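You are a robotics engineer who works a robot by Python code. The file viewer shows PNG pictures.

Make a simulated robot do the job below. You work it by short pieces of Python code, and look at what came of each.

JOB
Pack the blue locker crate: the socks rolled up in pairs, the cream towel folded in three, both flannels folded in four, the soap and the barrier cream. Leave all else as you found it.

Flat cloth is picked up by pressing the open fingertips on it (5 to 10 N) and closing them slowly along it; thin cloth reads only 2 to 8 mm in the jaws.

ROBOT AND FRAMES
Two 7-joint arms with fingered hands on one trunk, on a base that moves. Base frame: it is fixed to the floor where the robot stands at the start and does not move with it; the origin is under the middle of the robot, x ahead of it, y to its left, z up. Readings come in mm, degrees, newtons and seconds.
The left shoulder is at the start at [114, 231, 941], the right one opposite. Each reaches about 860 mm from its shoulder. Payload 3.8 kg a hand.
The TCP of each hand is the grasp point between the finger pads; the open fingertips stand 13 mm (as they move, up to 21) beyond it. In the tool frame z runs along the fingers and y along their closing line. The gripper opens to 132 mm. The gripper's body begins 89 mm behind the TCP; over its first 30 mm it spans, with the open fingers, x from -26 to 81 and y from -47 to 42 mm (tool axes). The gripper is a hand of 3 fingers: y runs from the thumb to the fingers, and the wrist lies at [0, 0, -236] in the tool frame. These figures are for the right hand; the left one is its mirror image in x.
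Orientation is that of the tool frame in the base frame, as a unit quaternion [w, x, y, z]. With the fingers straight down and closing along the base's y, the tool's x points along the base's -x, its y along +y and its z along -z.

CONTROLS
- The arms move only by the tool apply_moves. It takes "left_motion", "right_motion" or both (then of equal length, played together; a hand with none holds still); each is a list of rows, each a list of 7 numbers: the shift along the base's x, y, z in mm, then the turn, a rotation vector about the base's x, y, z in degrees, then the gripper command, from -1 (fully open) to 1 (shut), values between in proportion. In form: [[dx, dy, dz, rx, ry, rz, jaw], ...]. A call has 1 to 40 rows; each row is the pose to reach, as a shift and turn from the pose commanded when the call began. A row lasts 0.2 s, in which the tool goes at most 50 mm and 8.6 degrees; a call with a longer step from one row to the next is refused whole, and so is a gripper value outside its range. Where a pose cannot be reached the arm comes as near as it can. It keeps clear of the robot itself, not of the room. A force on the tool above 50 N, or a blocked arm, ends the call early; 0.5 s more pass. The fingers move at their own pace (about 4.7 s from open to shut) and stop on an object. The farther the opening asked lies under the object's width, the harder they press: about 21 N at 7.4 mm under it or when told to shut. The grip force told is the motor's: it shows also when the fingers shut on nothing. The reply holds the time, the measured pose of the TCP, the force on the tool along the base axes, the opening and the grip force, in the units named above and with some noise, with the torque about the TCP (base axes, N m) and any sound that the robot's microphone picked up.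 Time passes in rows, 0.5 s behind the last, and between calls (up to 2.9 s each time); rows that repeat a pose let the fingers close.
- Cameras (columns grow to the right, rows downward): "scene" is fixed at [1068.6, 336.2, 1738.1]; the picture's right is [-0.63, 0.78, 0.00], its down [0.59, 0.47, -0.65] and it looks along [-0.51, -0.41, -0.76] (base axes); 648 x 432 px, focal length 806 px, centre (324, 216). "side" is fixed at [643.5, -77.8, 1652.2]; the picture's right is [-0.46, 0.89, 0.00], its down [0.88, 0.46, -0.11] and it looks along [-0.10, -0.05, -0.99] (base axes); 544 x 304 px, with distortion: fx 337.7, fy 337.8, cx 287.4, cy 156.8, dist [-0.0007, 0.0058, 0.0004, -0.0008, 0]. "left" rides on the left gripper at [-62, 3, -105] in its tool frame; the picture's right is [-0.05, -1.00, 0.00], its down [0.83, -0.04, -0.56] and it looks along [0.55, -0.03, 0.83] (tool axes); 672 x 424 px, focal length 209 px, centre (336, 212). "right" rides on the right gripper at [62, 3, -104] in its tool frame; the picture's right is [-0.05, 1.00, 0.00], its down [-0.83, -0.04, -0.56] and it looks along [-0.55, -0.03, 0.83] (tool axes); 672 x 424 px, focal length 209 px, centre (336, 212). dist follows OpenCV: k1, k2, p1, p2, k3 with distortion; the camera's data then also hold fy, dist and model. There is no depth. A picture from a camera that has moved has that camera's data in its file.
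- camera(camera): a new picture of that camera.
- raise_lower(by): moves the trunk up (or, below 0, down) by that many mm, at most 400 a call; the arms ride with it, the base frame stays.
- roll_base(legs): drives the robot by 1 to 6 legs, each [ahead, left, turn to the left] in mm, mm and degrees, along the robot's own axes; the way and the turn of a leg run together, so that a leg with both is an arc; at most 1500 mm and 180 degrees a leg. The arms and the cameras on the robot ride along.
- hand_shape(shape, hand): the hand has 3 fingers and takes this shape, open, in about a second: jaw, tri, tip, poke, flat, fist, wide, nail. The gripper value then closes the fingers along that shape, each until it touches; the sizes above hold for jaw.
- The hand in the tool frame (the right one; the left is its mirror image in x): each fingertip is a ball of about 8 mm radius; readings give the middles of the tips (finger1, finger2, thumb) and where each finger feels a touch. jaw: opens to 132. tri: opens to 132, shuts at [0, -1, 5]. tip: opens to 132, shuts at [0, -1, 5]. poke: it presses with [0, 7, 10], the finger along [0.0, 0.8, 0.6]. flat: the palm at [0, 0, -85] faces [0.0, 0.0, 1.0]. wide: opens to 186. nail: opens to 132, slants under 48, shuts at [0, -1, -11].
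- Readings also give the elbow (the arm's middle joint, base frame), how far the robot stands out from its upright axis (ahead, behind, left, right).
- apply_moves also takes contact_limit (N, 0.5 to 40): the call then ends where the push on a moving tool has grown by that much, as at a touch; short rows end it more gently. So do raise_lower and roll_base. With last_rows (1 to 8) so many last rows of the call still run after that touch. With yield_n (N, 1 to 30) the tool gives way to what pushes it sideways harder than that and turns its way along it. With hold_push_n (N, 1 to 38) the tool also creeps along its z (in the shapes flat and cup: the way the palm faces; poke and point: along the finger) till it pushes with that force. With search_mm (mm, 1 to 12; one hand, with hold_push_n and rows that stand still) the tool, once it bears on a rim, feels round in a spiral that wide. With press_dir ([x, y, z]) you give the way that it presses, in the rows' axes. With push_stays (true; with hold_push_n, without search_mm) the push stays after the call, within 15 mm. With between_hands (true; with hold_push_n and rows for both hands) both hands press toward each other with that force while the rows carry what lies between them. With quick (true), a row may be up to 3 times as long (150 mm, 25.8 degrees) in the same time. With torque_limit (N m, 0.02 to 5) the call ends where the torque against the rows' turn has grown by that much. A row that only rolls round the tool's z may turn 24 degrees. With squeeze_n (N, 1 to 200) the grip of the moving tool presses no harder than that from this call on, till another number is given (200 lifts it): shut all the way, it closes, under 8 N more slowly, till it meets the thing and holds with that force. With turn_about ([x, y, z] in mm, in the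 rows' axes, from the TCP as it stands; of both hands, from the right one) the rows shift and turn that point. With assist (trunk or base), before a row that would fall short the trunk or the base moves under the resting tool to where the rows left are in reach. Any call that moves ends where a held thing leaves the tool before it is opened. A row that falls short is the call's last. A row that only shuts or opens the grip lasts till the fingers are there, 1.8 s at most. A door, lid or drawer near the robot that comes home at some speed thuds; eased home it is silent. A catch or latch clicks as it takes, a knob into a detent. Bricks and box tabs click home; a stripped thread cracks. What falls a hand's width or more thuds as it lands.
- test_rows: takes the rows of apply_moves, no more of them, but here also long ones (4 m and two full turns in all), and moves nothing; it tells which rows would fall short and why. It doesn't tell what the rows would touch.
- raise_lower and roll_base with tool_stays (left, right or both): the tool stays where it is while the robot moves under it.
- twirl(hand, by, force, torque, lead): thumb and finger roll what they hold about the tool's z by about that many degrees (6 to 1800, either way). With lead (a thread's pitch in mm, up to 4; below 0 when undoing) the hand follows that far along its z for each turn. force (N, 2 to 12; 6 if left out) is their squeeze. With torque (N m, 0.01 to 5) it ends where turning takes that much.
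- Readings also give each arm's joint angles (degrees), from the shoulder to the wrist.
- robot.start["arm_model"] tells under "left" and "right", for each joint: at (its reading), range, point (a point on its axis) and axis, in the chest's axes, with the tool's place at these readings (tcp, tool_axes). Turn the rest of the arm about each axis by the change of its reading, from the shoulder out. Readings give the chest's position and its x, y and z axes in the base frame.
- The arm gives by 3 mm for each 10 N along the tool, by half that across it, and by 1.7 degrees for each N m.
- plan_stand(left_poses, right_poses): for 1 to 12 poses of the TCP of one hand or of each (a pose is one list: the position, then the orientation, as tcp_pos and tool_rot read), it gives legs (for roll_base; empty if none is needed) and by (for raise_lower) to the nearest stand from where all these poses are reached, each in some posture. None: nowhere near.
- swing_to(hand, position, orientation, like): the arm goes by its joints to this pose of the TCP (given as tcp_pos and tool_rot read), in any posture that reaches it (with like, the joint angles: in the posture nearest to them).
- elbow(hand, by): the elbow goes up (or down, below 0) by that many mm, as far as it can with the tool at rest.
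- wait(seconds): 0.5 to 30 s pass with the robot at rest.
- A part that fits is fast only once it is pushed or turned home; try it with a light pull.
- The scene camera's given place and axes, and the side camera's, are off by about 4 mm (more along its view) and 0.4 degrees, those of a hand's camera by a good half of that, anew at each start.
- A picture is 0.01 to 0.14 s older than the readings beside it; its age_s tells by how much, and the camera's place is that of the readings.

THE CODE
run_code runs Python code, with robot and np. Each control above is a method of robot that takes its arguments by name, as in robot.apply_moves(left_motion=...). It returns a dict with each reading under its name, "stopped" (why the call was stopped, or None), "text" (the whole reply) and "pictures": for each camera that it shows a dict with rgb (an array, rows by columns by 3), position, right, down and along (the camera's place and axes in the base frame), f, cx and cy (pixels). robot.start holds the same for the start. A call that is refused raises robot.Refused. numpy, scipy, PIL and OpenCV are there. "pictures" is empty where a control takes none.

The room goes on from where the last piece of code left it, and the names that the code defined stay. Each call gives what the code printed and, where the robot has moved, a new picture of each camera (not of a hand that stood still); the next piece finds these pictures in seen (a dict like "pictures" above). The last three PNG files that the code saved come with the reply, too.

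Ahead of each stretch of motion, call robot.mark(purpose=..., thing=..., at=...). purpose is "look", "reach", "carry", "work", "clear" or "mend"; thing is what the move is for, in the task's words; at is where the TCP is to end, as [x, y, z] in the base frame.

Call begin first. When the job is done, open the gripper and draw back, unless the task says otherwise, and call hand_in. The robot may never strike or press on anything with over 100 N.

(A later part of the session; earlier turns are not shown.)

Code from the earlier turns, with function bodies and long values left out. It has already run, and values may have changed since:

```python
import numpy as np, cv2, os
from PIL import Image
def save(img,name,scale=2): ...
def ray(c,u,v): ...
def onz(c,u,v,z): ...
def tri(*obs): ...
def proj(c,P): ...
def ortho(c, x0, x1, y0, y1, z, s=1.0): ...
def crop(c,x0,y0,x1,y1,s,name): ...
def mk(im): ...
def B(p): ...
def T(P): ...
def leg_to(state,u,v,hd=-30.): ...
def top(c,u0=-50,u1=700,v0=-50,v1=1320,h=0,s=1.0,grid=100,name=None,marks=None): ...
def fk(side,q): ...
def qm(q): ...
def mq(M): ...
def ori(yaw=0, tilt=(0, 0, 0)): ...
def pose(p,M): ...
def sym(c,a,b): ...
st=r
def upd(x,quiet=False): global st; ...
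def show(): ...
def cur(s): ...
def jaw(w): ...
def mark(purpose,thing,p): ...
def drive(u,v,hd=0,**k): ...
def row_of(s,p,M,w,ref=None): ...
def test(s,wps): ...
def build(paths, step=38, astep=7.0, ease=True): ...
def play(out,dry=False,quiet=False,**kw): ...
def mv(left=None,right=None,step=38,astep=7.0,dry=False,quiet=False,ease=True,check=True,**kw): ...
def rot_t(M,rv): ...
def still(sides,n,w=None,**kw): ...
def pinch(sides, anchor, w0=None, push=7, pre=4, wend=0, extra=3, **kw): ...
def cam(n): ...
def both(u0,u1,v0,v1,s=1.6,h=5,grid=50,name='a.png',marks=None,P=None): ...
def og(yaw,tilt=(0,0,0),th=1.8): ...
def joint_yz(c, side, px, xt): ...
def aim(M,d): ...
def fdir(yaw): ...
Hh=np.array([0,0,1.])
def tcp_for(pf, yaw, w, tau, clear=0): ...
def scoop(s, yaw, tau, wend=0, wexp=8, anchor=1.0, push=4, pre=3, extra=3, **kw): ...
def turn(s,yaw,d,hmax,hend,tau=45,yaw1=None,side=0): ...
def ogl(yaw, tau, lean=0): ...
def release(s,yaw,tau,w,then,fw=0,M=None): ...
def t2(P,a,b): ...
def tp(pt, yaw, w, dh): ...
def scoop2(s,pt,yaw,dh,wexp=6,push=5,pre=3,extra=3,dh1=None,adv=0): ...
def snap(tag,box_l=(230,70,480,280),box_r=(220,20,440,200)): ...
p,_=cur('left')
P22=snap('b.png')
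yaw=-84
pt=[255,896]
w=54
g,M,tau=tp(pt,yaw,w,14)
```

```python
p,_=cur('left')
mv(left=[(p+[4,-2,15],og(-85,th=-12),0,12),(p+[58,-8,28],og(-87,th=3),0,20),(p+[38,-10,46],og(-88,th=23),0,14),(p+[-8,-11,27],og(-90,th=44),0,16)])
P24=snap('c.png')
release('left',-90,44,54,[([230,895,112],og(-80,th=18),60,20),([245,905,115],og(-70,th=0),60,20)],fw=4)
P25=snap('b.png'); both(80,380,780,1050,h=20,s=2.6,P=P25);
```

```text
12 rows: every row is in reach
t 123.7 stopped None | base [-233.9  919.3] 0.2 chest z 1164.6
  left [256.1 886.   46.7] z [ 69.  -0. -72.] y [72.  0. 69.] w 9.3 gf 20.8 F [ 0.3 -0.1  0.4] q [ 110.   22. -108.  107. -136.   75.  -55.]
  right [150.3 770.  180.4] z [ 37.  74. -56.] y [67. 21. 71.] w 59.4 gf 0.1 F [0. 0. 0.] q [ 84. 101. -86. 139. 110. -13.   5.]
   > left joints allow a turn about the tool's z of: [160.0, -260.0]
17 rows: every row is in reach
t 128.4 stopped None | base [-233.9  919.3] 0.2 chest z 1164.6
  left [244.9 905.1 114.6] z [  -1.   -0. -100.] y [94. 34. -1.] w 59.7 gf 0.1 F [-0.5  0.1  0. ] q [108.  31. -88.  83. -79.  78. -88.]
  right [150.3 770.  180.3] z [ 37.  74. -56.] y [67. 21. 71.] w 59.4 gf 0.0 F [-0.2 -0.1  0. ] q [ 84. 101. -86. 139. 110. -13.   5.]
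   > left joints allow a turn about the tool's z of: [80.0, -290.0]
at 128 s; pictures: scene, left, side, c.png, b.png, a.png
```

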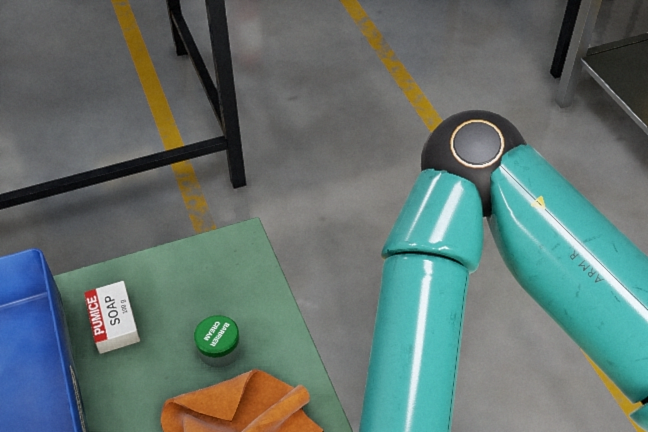

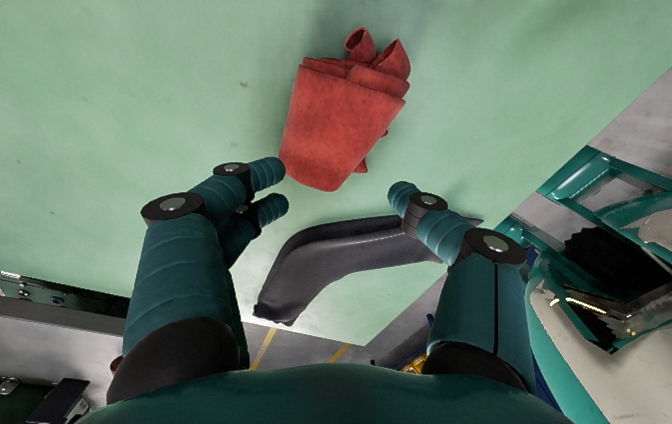

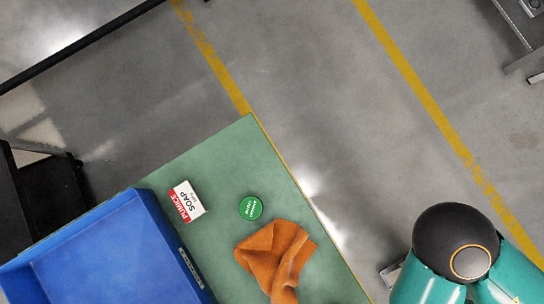

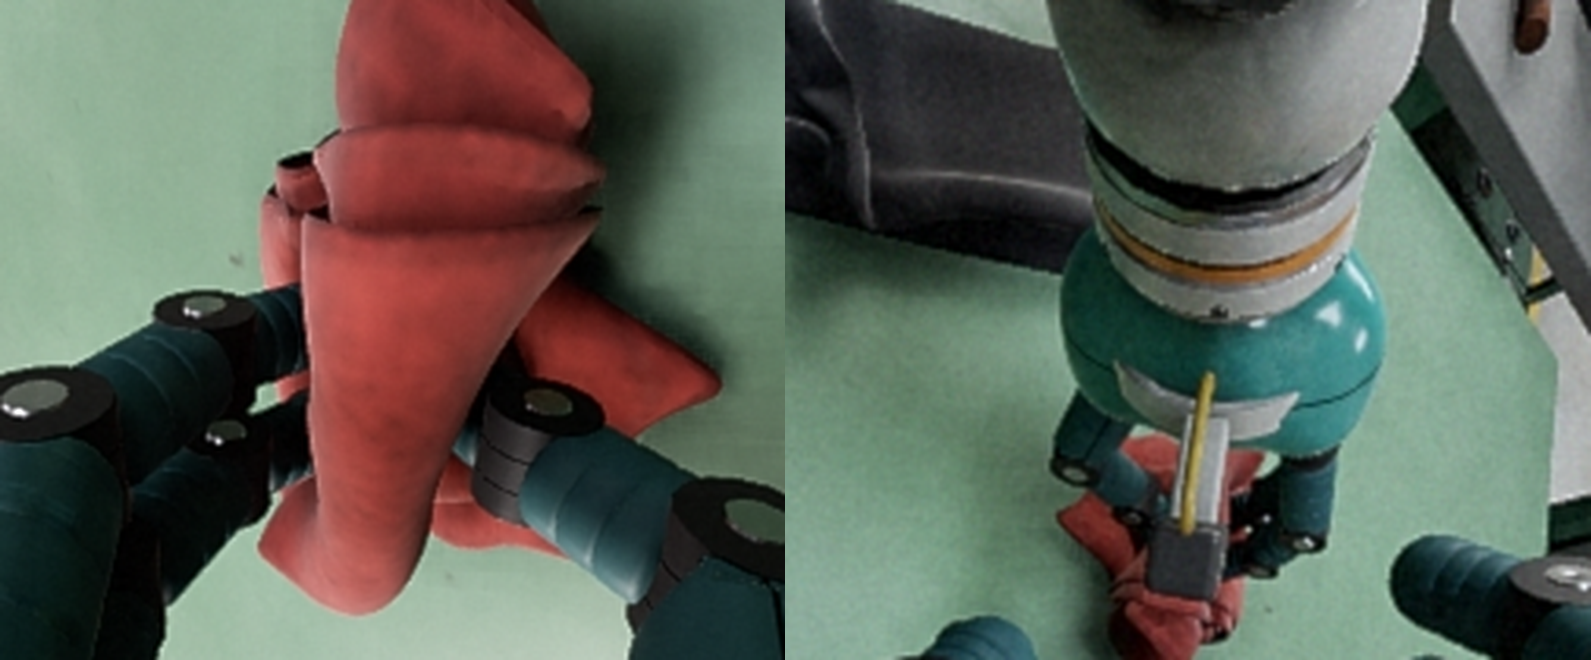

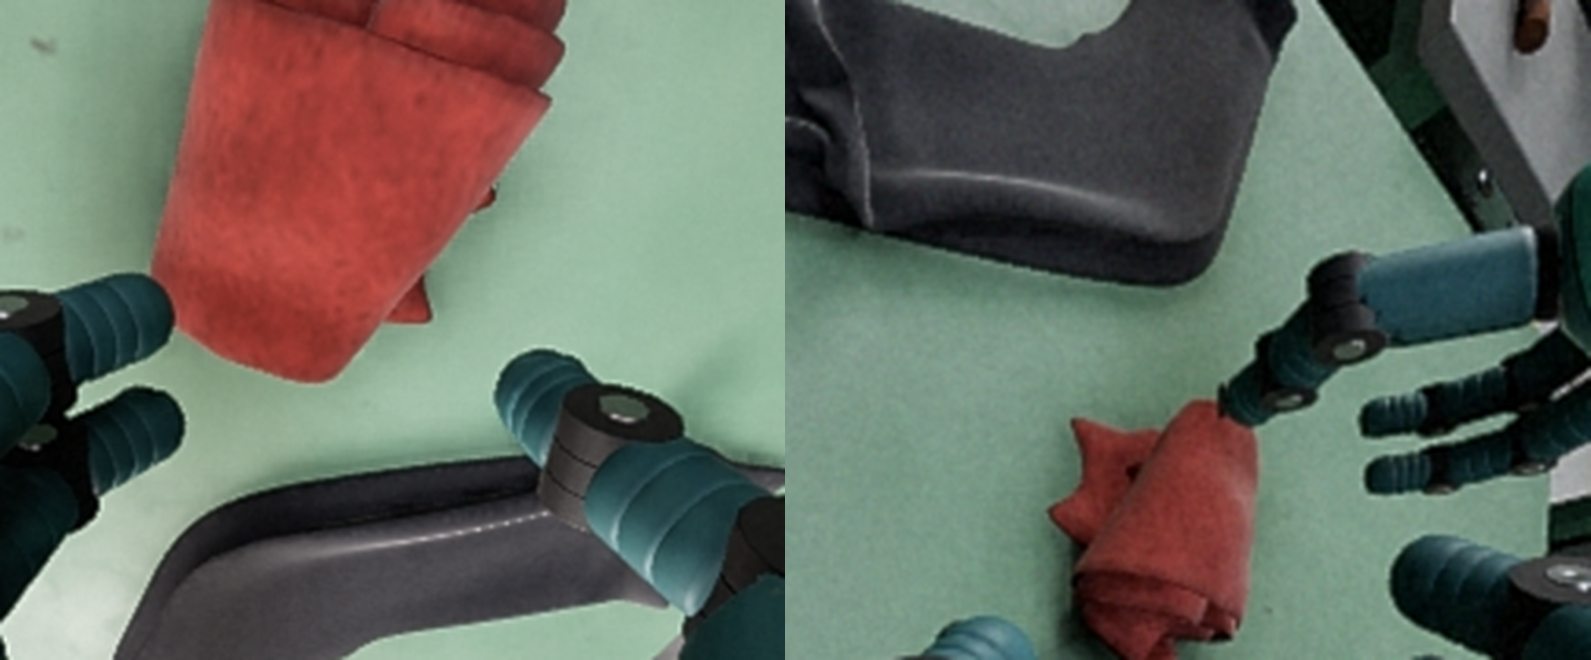

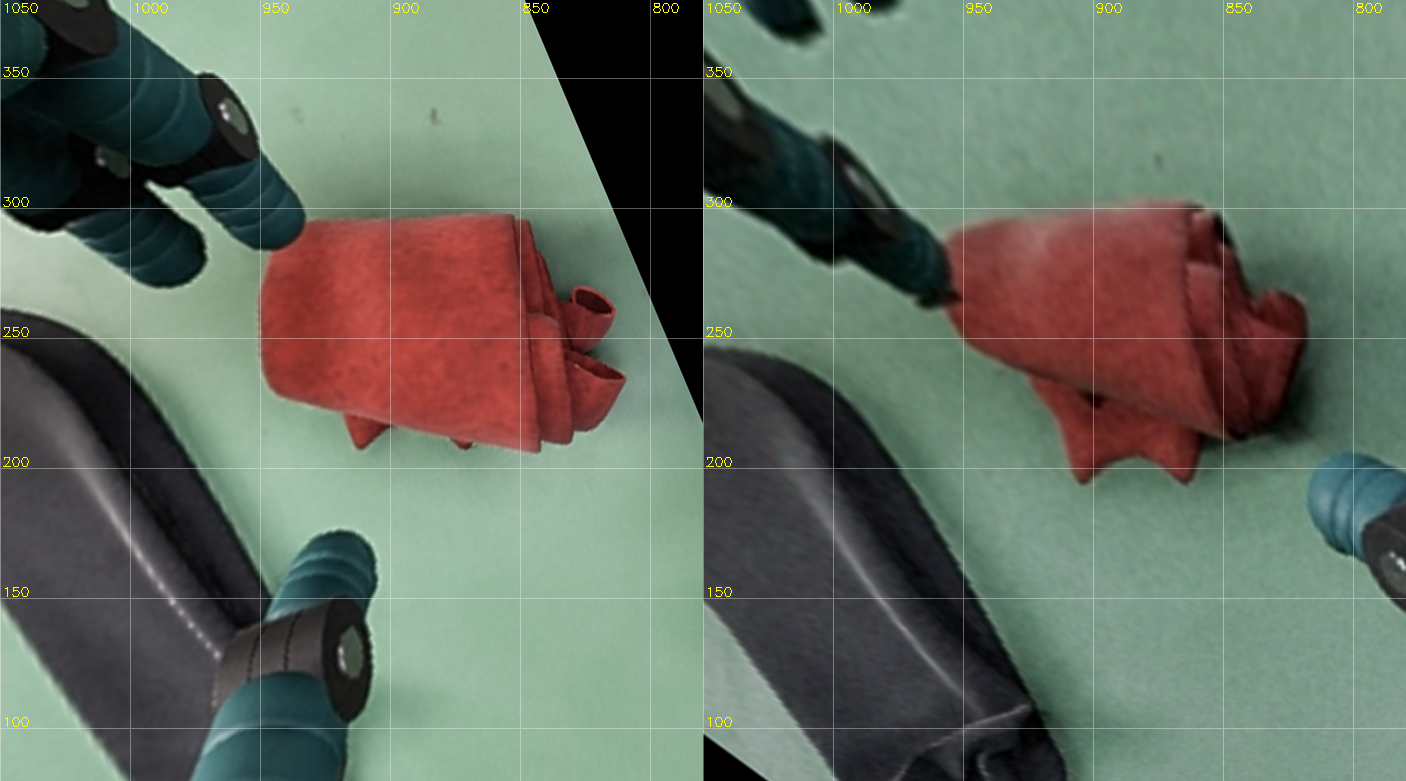

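```python
mark('reach','the dark socks (cuffs)',[234,1243,65])
mv(left=[([240,1100,110],og(-30,th=0),36),([234,1243,65],og(0,th=-3),36)])
P26=snap('b.png',box_r=(150,0,400,130)); both(100,330,1050,1310,h=8,s=3,P=P26);
```

```text
12 rows: every row is in reach
t 131.2 stopped None | base [-234.   919.3] 0.2 chest z 1164.1
  left [ 233.6 1243.4   64.9] z [   0.   -5. -100.] y [  0. 100.  -5.] w 35.7 gf 0.1 F [-0.4 -0.1  0.1] q [ 97.  79. -97. 101. -80.  66. -51.]
  right [150.4 769.9 180.4] z [ 37.  74. -56.] y [67. 21. 71.] w 59.4 gf 0.0 F [ 0.1 -0.3 -0.2] q [ 84. 102. -86. 139. 110. -14.   5.]
   > left joints allow a turn about the tool's z of: [120.0, -220.0]
at 131 s; pictures: scene, left, side, a.png
```

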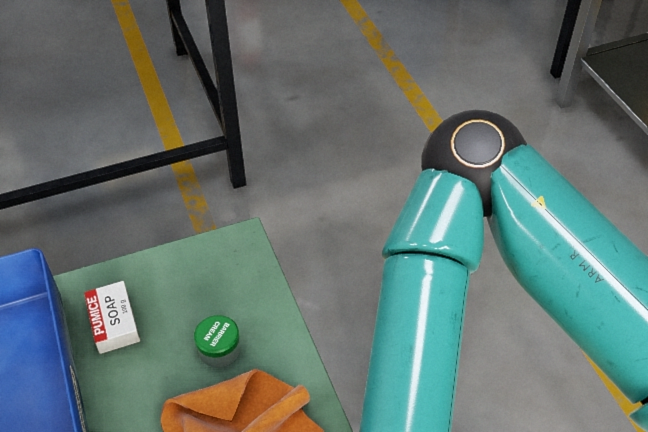

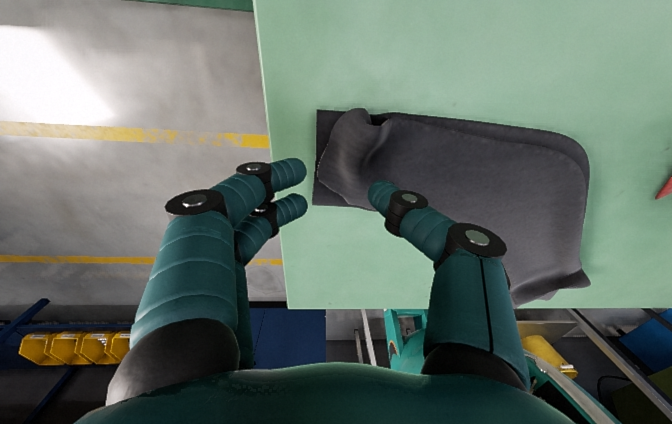

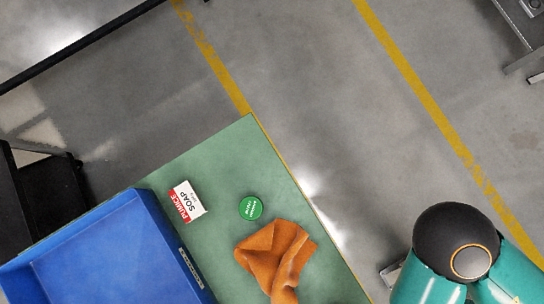

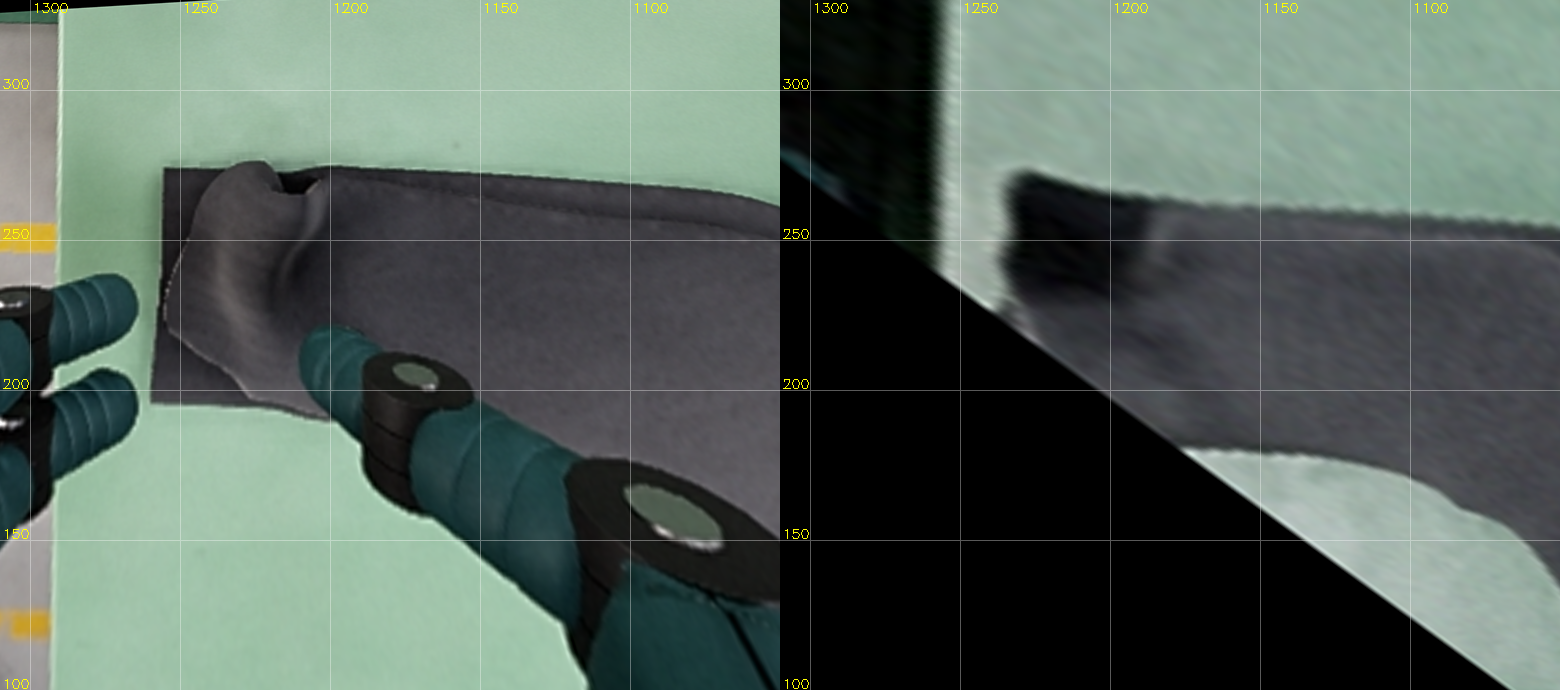

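```python
mark('work','the dark socks (roll)',[232,1153,32])
yaw=0; pt=[233,1212]; w=40
g,M,tau=tp(pt,yaw,w,5)
mv(left=[(g+Hh*5,M,w,16)],quiet=True)
scoop2('left',pt,yaw,5,extra=4,wexp=3,push=6)
p,_=cur('left')
mv(left=[(p+[0,-3,16],og(0,th=-2),0,9),(p+[0,-32,31],og(-1,th=20),0,14),(p+[-2,-68,13],og(-2,th=45),0,14)])
print(st['left_fingertips'])
P27=snap('c.png',box_r=(150,0,400,130))
```

```text
3 rows: every row is in reach
t 135.5 stopped None | base [-234.   919.3] 0.2 chest z 1164.1
  left [ 233.7 1222.6   19.5] z [ -0. -20. -98.] y [ -0.  98. -20.] w 0.0 gf 18.1 F [-0.4  0.8  3.5] q [ 88.  77. -94.  98. -75.  57. -57.]
  right [150.1 770.  180.5] z [ 37.  74. -56.] y [67. 21. 71.] w 59.4 gf 0.2 F [ 0.3 -0.1  0. ] q [ 84. 102. -86. 139. 110. -14.   5.]
   > left_touch: [[-12.4, 6.8, 15.8], -, -]
   > left joints allow a turn about the tool's z of: [110.0, -250.0]
[[-12.1, 7.0, 5.9], [12.2, 10.0, 5.8], [0.6, -12.4, 6.1]]
10 rows: every row is in reach
t 138.0 stopped None | base [-234.   919.4] 0.2 chest z 1165.0
  left [ 230.5 1153.2   30. ] z [  2.  71. -70.] y [ 2. 70. 71.] w 0.0 gf 21.5 F [-0.6  0.2 -0.2] q [ 103.   35. -110.   90.  -98.   98.  -15.]
  right [150.2 770.  180.5] z [ 37.  74. -56.] y [67. 21. 71.] w 59.4 gf 0.0 F [ 0.2 -0.1 -0.1] q [ 84. 101. -86. 139. 110. -13.   5.]
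   > left joints allow a turn about the tool's z of: [150.0, -190.0]
[[-12.1, 7.5, 6.1], [12.5, 9.7, 5.2], [0.3, -9.3, 4.3]]
at 138 s; pictures: scene, left, side
```

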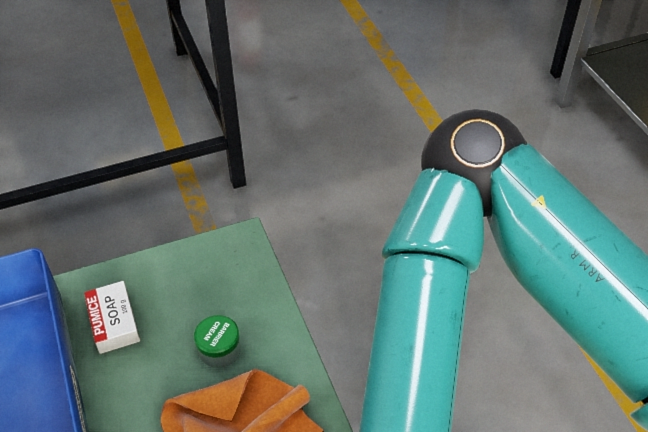

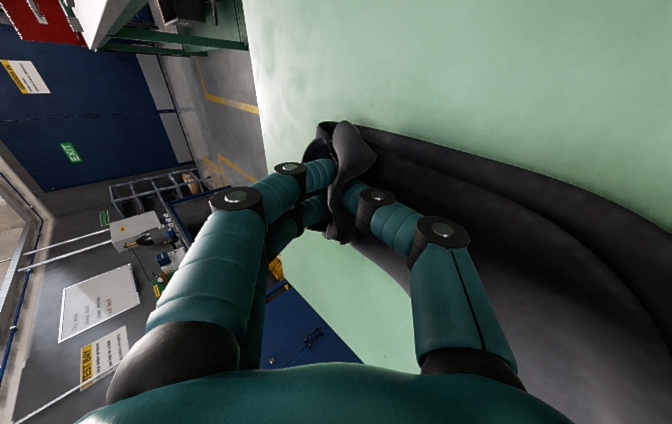

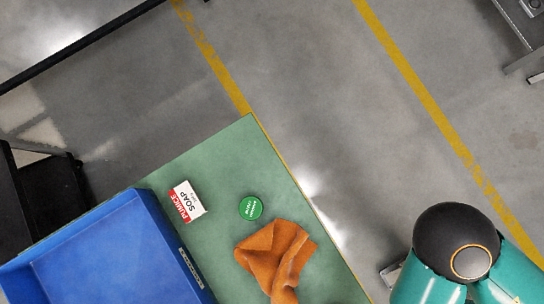

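```python
def bright(P,g=0.6):
    return {n:{**c,'rgb':(255*(c['rgb']/255.)**g).astype('u1')} for n,c in P.items()}
Q=bright(P27)
crop(Q['left'],260,90,460,270,5,'b.png');crop(Q['right'],200,0,420,130,6,'c.png')
both(100,330,1000,1280,h=8,s=3,P=Q);
```

```text
at 138 s; pictures: b.png, c.png, a.png
```

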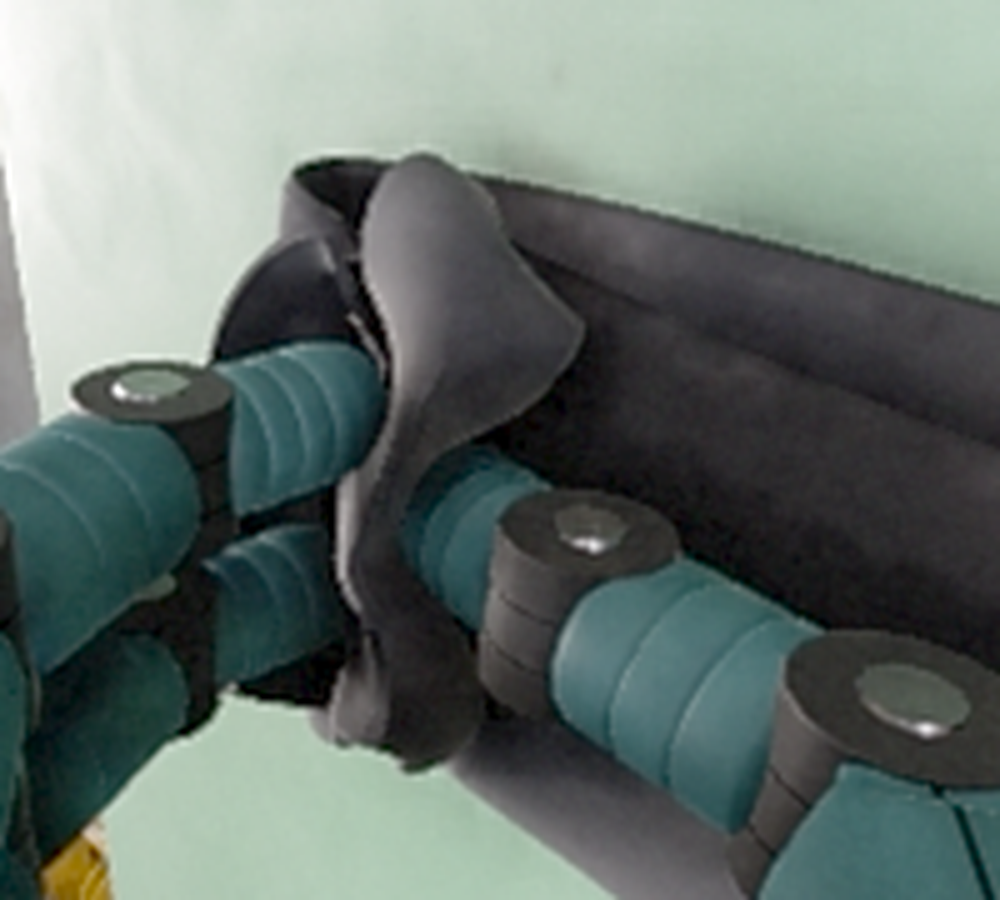

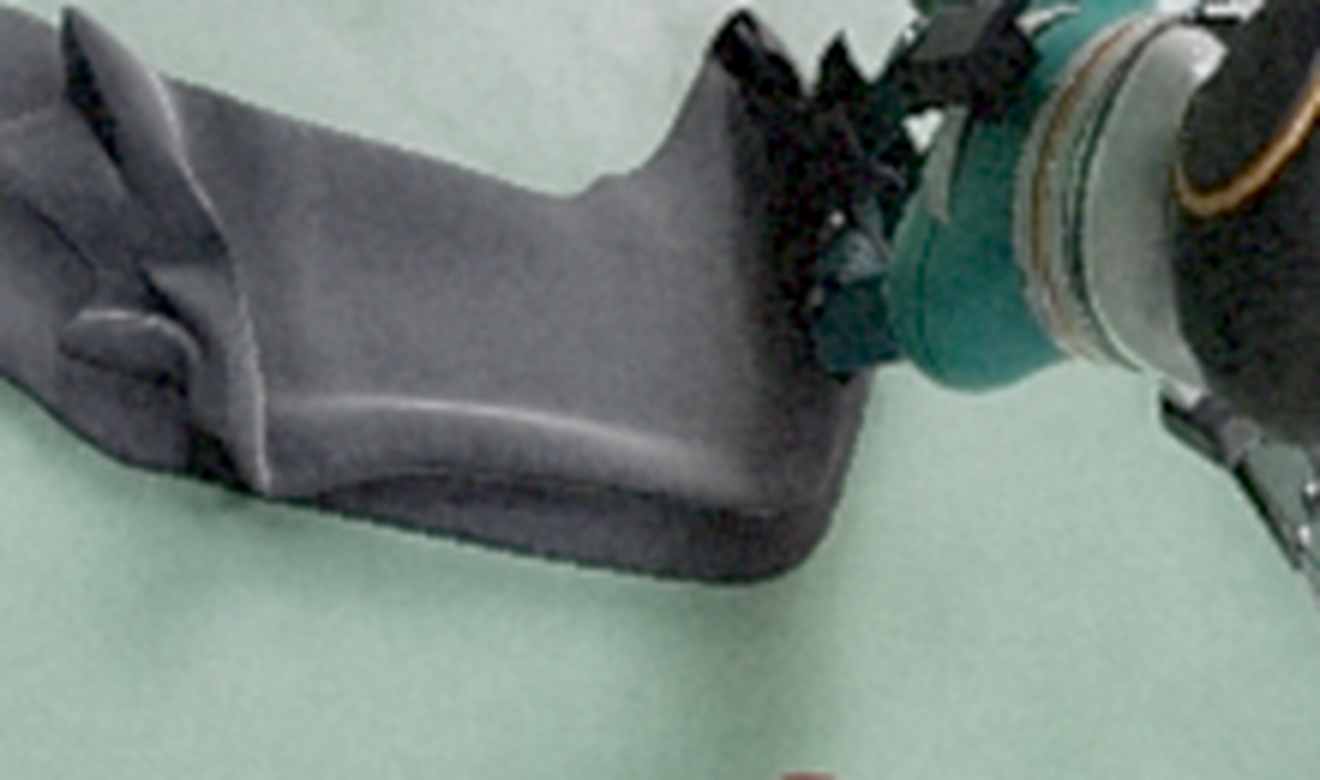

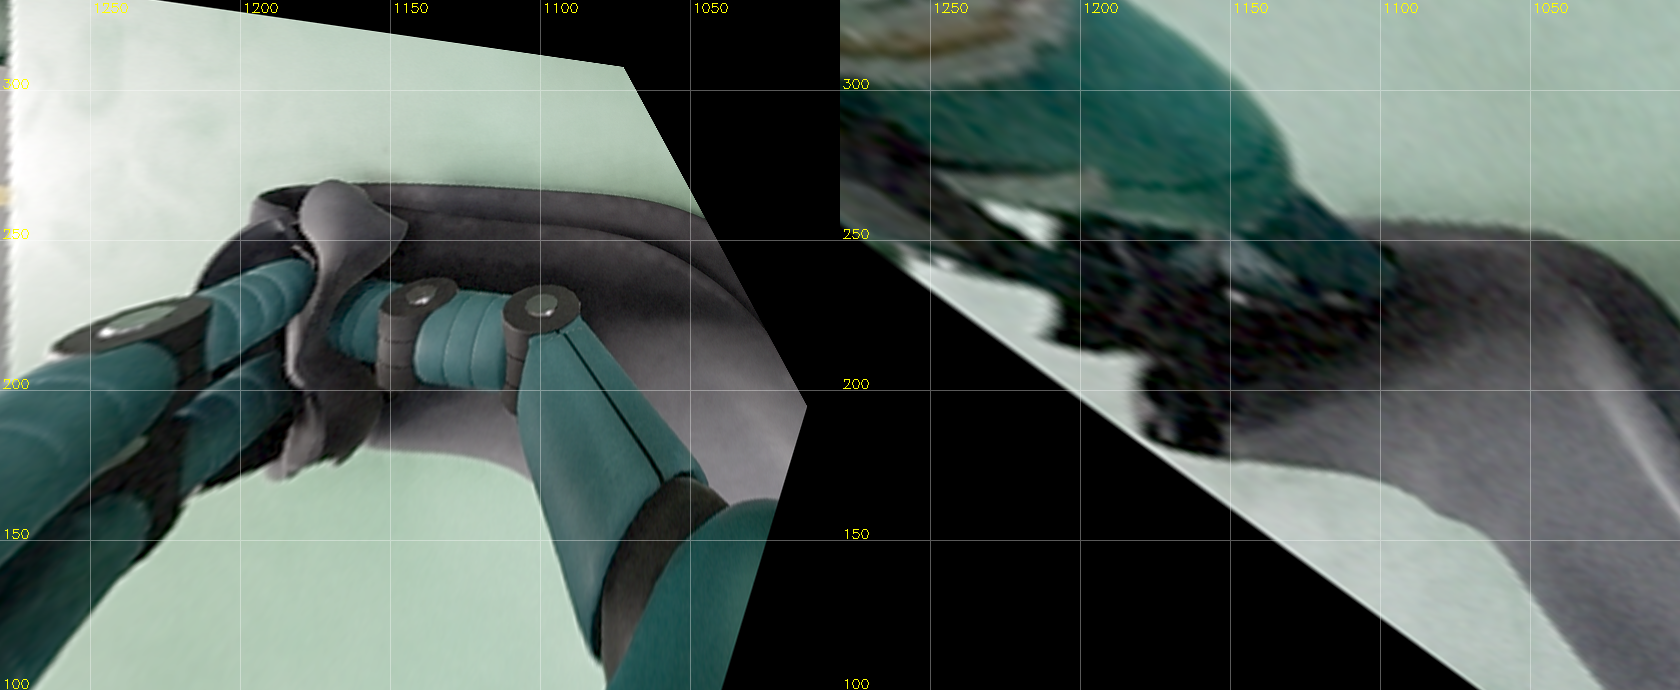

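```python
def snap(tag,box_l=(230,50,480,260),box_r=(200,0,440,200),g=1.0):
    P={n:cam(n) for n in('left','right')}
    ims=[]
    for n,b in(('left',box_l),('right',box_r)):
        im=Image.fromarray((255*(P[n]['rgb'][b[1]:b[3],b[0]:b[2]]/255.)**g).astype('u1')); ims.append(np.array(im.resize((int(im.width*600/im.height),600),Image.LANCZOS)))
    Image.fromarray(np.hstack(ims)).save(tag); return P
p,_=cur('left'); f=fdir(-2)
q=p+f*18+Hh*1
mv(left=[(q,None,0,9),(q+f*20+Hh*15,None,42,3.4),([228,1130,88],og(-3,th=18),46,20),([229,1160,82],og(-3,th=-5),46,20)],ease=False,astep=7.5)
P28=snap('b.png',g=0.6); both(100,330,1000,1280,h=12,s=2.8,P=bright(P28));
```

```text
17 rows: every row is in reach
t 142.0 stopped None | base [-234.   919.4] 0.2 chest z 1163.8
  left [ 229.2 1161.    82.2] z [  -1.  -10. -100.] y [  5.  99. -10.] w 46.4 gf 0.0 F [-0.1  0.   0.1] q [ 97.  72. -91. 105. -80.  68. -43.]
  right [150.2 770.2 180.5] z [ 37.  74. -56.] y [67. 21. 71.] w 59.4 gf 0.2 F [ 0.2 -0.2  0. ] q [ 84. 102. -86. 139. 110. -14.   5.]
   > left joints allow a turn about the tool's z of: [130.0, -230.0]
at 142 s; pictures: scene, left, side, b.png, a.png
```

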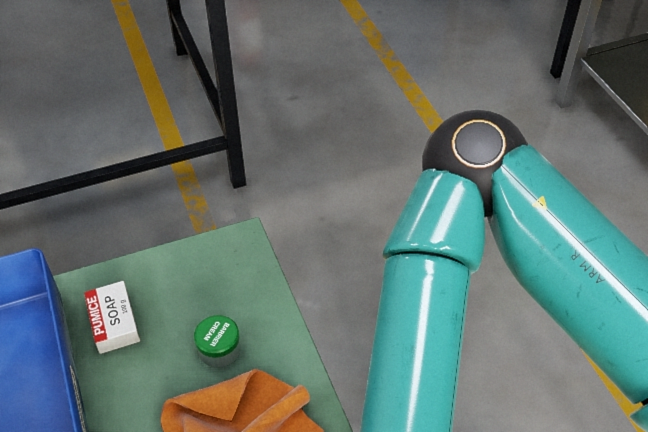

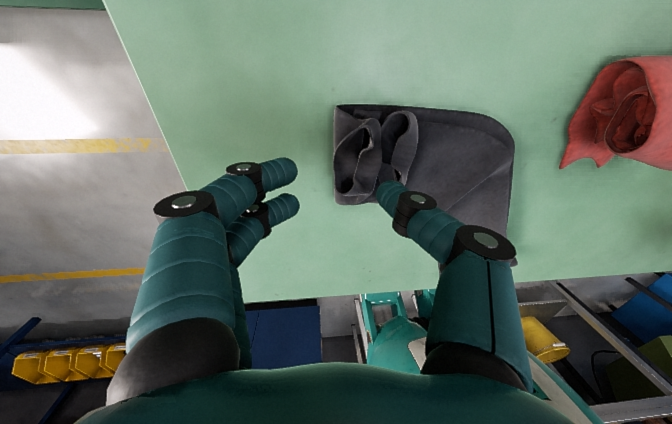

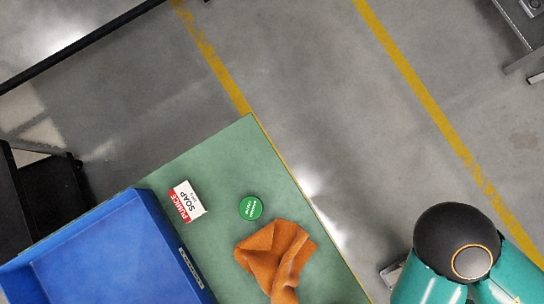

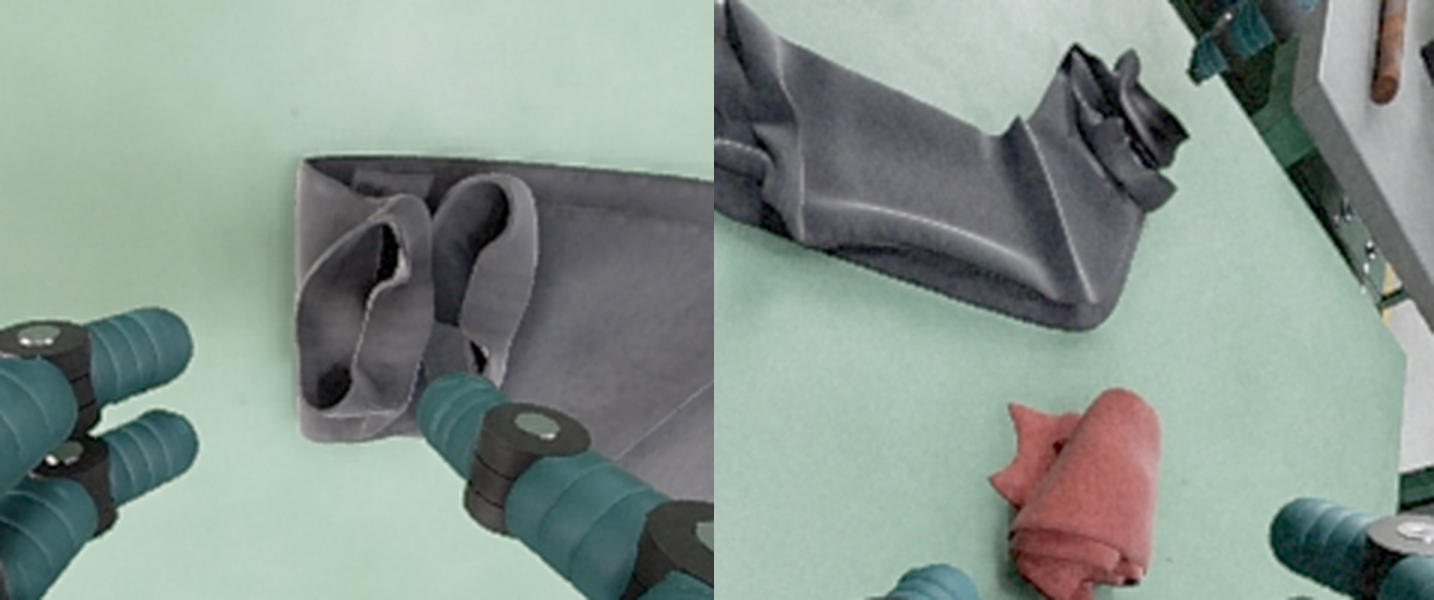

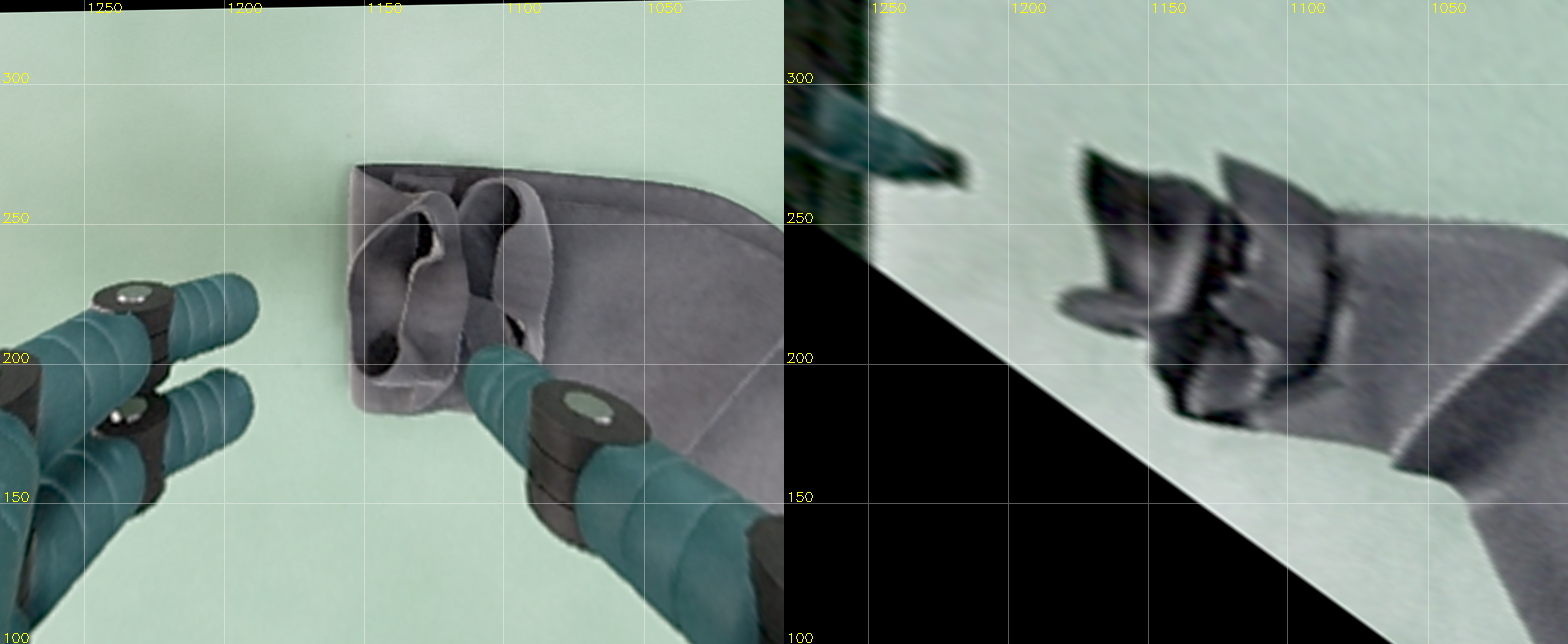

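```python
mark('work','the dark socks (roll)',[268,1140,37])
yaw=-2; pt=[224,1110]; w=44
g,M,tau=tp(pt,yaw,w,9)
mv(left=[(g+Hh*32,M,w,16),(g+Hh*6,M,w,13)],quiet=True)
scoop2('left',pt,yaw,9,extra=4,wexp=6)
p,_=cur('left')
mv(left=[(p+[8,12,13],og(-4,th=-14),0,12),(p+[56,82,22],og(-8,th=0),0,22),(p+[52,60,38],og(-12,th=22),0,14),(p+[42,20,18],og(-16,th=45),0,16)])
print(st['left_fingertips'])
P29=snap('c.png',g=0.6)
if st['left_gripper_force']>12:
    release('left',-16,45,46,[([258,1115,95],og(-22,th=18),50,20),([265,1140,90],og(-25,th=-5),50,20)],fw=6)
    P30=snap('b.png',g=0.6); both(60,360,950,1250,h=15,s=2.6,P=bright(P30));
```

```text
6 rows: every row is in reach
t 147.0 stopped None | base [-234.   919.3] 0.2 chest z 1163.8
  left [ 225.  1121.7   18.9] z [ -1. -35. -93.] y [  4.  93. -35.] w 1.7 gf 21.3 F [-0.   0.1  2.9] q [ 84.  71. -87. 102. -76.  53. -51.]
  right [150.2 770.  180.4] z [ 37.  74. -56.] y [67. 21. 71.] w 59.4 gf 0.1 F [ 0.2 -0.1  0.2] q [ 84. 102. -86. 139. 110. -14.   5.]
   > left joints allow a turn about the tool's z of: [120.0, -260.0]
[[-12.0, 2.3, 6.6], [11.9, 4.1, 4.8], [-0.8, -16.8, 3.5]]
14 rows: every row is in reach
t 150.4 stopped None | base [-233.9  919.3] 0.2 chest z 1165.2
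  left [ 266.8 1141.7   35.7] z [ 19.  68. -71.] y [19. 68. 71.] w 2.0 gf 20.9 F [-0.5  0.1  0.5] q [ 102.   35. -107.   91. -108.   96.  -25.]
  right [150.4 769.9 180.5] z [ 37.  74. -56.] y [67. 21. 71.] w 59.4 gf 0.1 F [-0.1 -0.3  0.1] q [ 84. 101. -86. 139. 110. -13.   5.]
   > left joints allow a turn about the tool's z of: [150.0, -200.0]
[[-12.0, 2.3, 6.6], [12.1, 3.7, 5.1], [-0.4, -13.6, 3.5]]
16 rows: every row is in reach
t 154.5 stopped None | base [-234.   919.3] 0.2 chest z 1165.2
  left [ 264.5 1139.4   89.9] z [  -4.   -9. -100.] y [43. 90. -9.] w 50.5 gf 0.0 F [-0.7 -0.  -0.2] q [ 96.  65. -87.  94. -78.  74. -68.]
  right [150.4 769.6 180.3] z [ 37.  74. -56.] y [67. 21. 71.] w 59.4 gf 0.1 F [ 0.2 -0.1 -0.2] q [ 84. 101. -86. 139. 110. -13.   5.]
   > left joints allow a turn about the tool's z of: [100.0, -240.0]
at 154 s; pictures: scene, left, side, c.png, b.png, a.png
```

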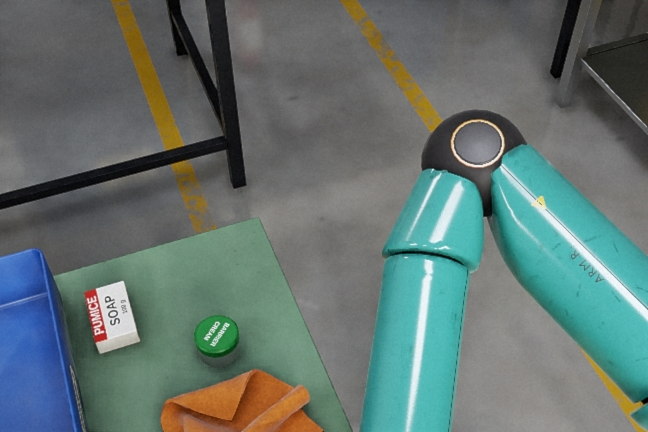

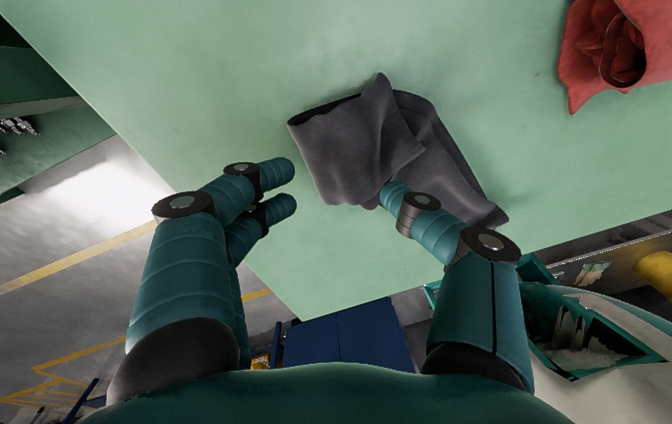

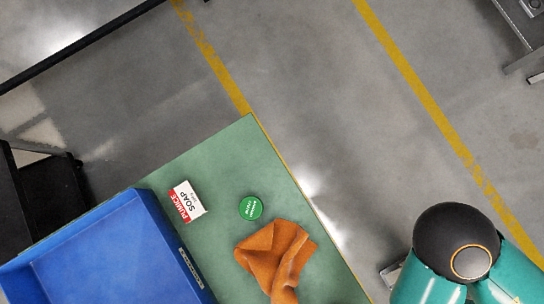

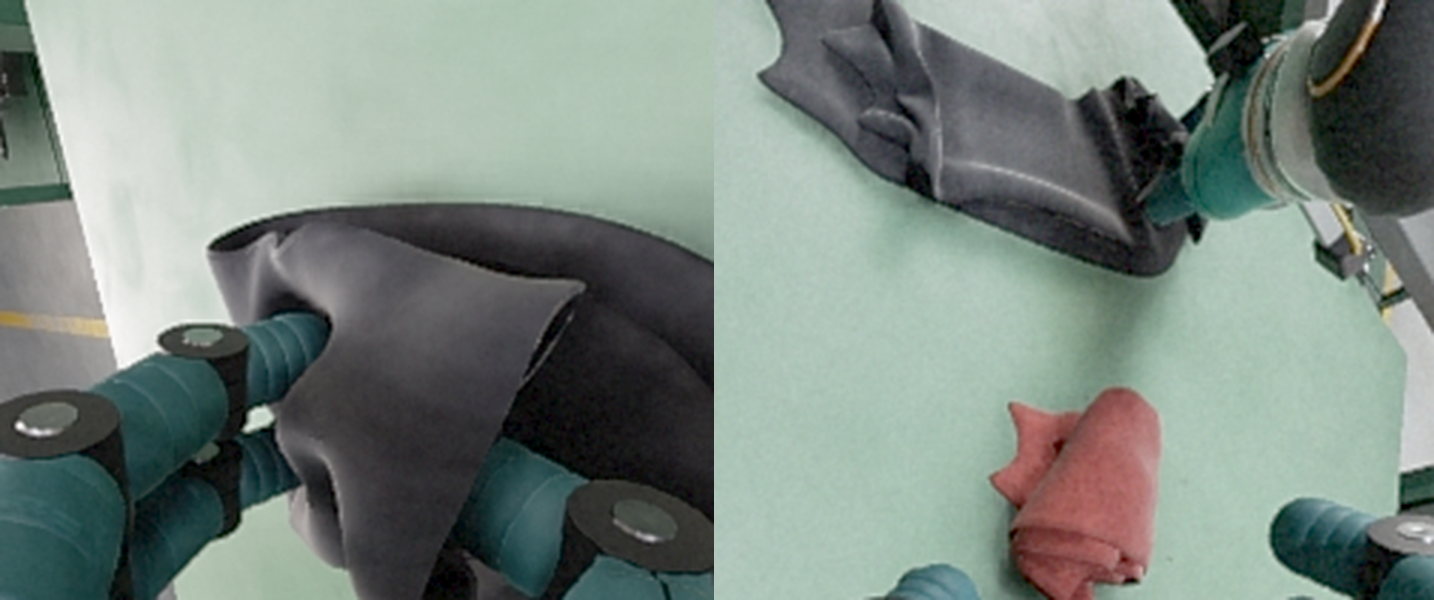

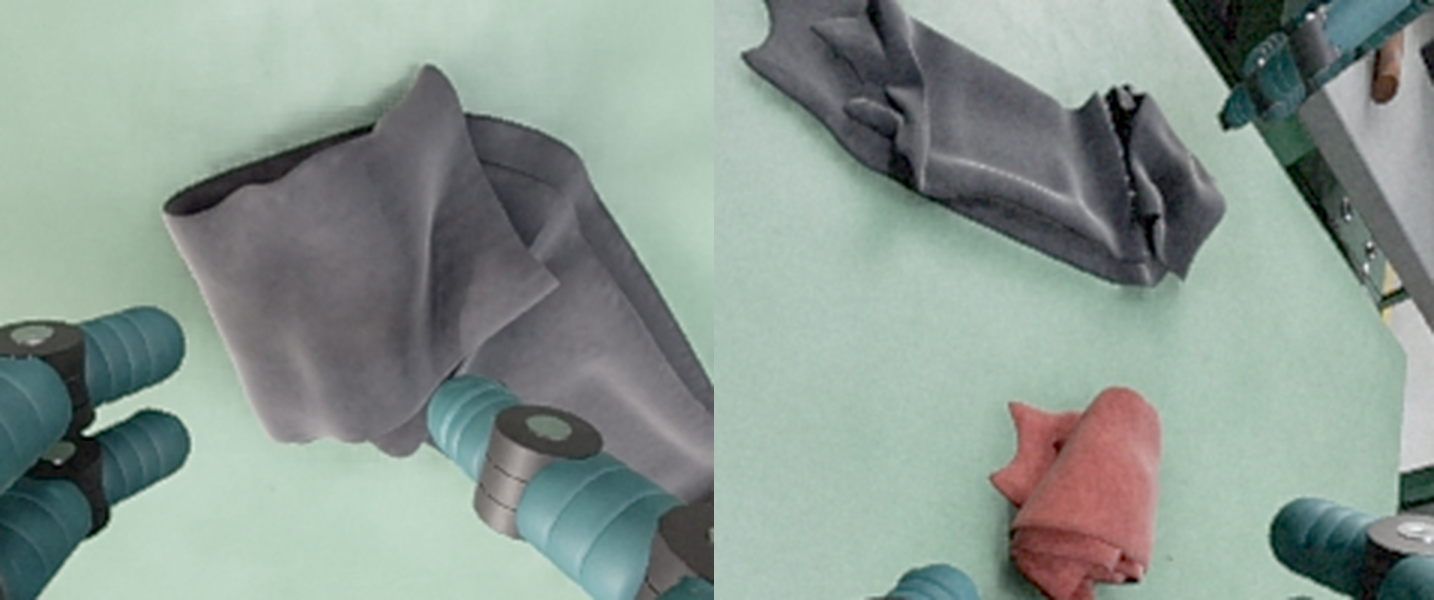

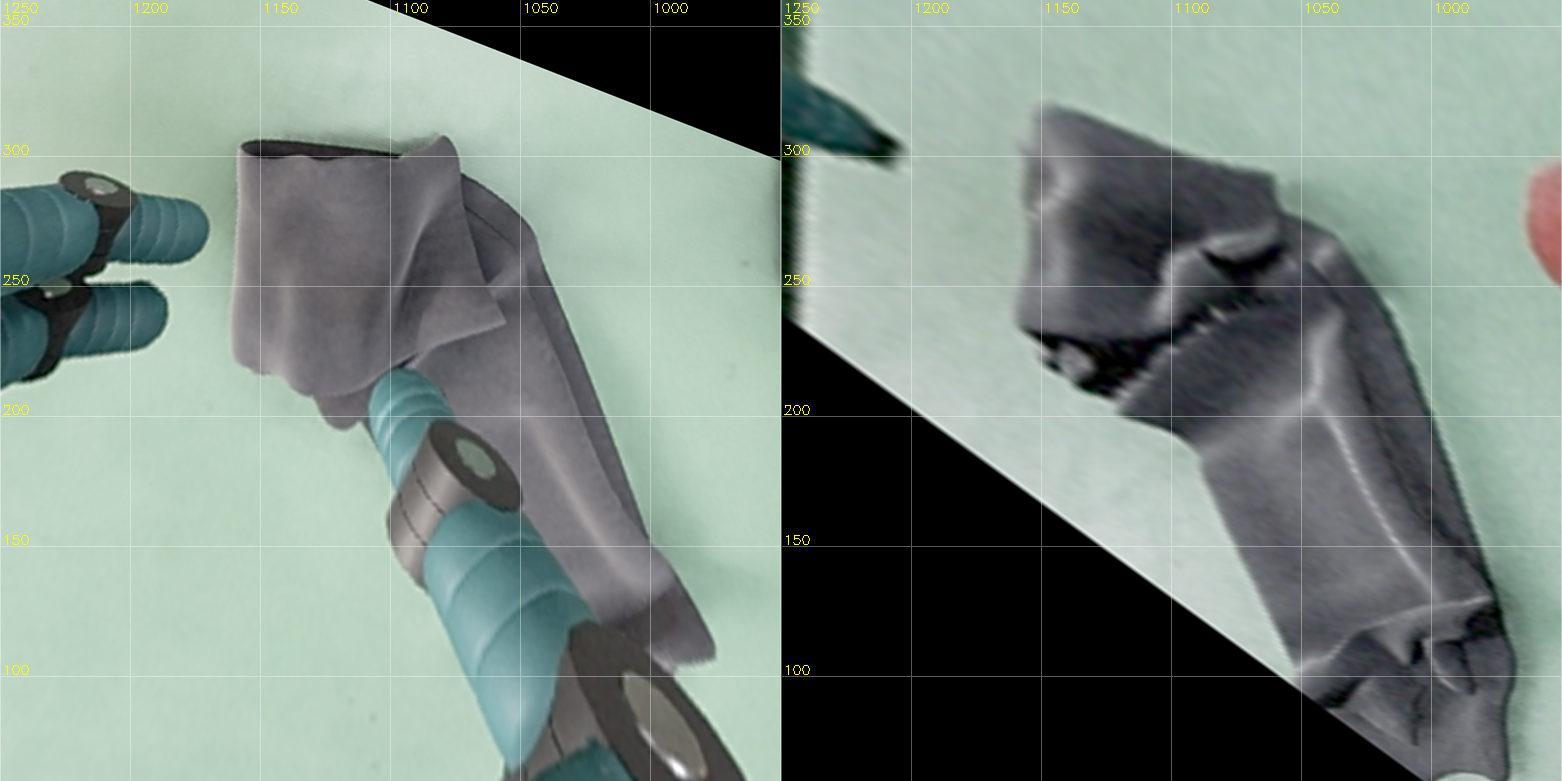

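```python
mark('work','the dark socks (roll)',[280,1100,42])
yaw=-4; pt=[258,1116]; w=44
g,M,tau=tp(pt,yaw,w,11)
mv(left=[(g+Hh*32,M,w,16),(g+Hh*6,M,w,13)],quiet=True)
scoop2('left',pt,yaw,11,extra=4,wexp=8)
p,_=cur('left')
mv(left=[(p+[8,6,14],og(-10,th=-14),0,12),(p+[58,28,25],og(-26,th=0),0,22),(p+[48,4,41],og(-44,th=22),0,14),(p+[18,-26,22],og(-60,th=44),0,16)])
print(st['left_fingertips'])
P31=snap('c.png',g=0.6)
if st['left_gripper_force']>12:
    release('left',-60,44,48,[([255,1090,102],og(-62,th=18),54,20),([272,1100,96],og(-62,th=-5),54,20)],fw=5)
    P32=snap('b.png',g=0.6); both(60,360,950,1250,h=18,s=2.6,P=bright(P32));
```

```text
7 rows: every row is in reach
t 159.8 stopped None | base [-234.   919.3] 0.2 chest z 1165.2
  left [ 258.8 1129.7   21.5] z [ -3. -41. -91.] y [  7.  91. -41.] w 5.2 gf 21.1 F [-0.6  0.   3.5] q [ 80.  67. -81.  91. -69.  58. -63.]
  right [150.1 769.9 180.4] z [ 37.  74. -56.] y [67. 21. 71.] w 59.4 gf 0.0 F [-0.  -0.1 -0.1] q [ 84. 101. -86. 139. 110. -13.   5.]
   > left joints allow a turn about the tool's z of: [110.0, -270.0]
[[-12.1, 4.1, 4.8], [12.0, 3.3, 5.1], [0.4, -17.9, 4.1]]
14 rows: every row is in reach
t 163.1 stopped None | base [-233.9  919.4] 0.2 chest z 1165.0
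  left [ 277.6 1103.8   41.9] z [ 60.  35. -72.] y [62. 36. 70.] w 3.8 gf 20.9 F [-0.3  0.2  0.3] q [ 100.   46. -107.  115. -137.   85.  -46.]
  right [150.3 770.1 180.4] z [ 37.  74. -56.] y [67. 21. 71.] w 59.4 gf 0.1 F [ 0.3 -0.3 -0.1] q [ 84. 101. -86. 139. 110. -13.   5.]
   > left joints allow a turn about the tool's z of: [150.0, -250.0]
[[-11.9, 5.3, 4.9], [12.1, 4.2, 5.5], [-0.5, -16.0, 4.4]]
16 rows: every row is in reach
t 167.6 stopped None | base [-233.9  919.3] 0.2 chest z 1165.0
  left [ 271.1 1099.4   96.2] z [  -8.   -4. -100.] y [88. 47. -9.] w 53.6 gf 0.0 F [-0.3 -0.1 -0.1] q [ 100.   56.  -89.   88.  -76.   78. -102.]
  right [150.5 770.  180.4] z [ 37.  74. -56.] y [67. 21. 71.] w 59.4 gf 0.0 F [ 0.3 -0.2 -0.2] q [ 84. 101. -86. 139. 110. -13.   5.]
   > left joints allow a turn about the tool's z of: [70.0, -300.0]
at 168 s; pictures: scene, left, side, c.png, b.png, a.png
```

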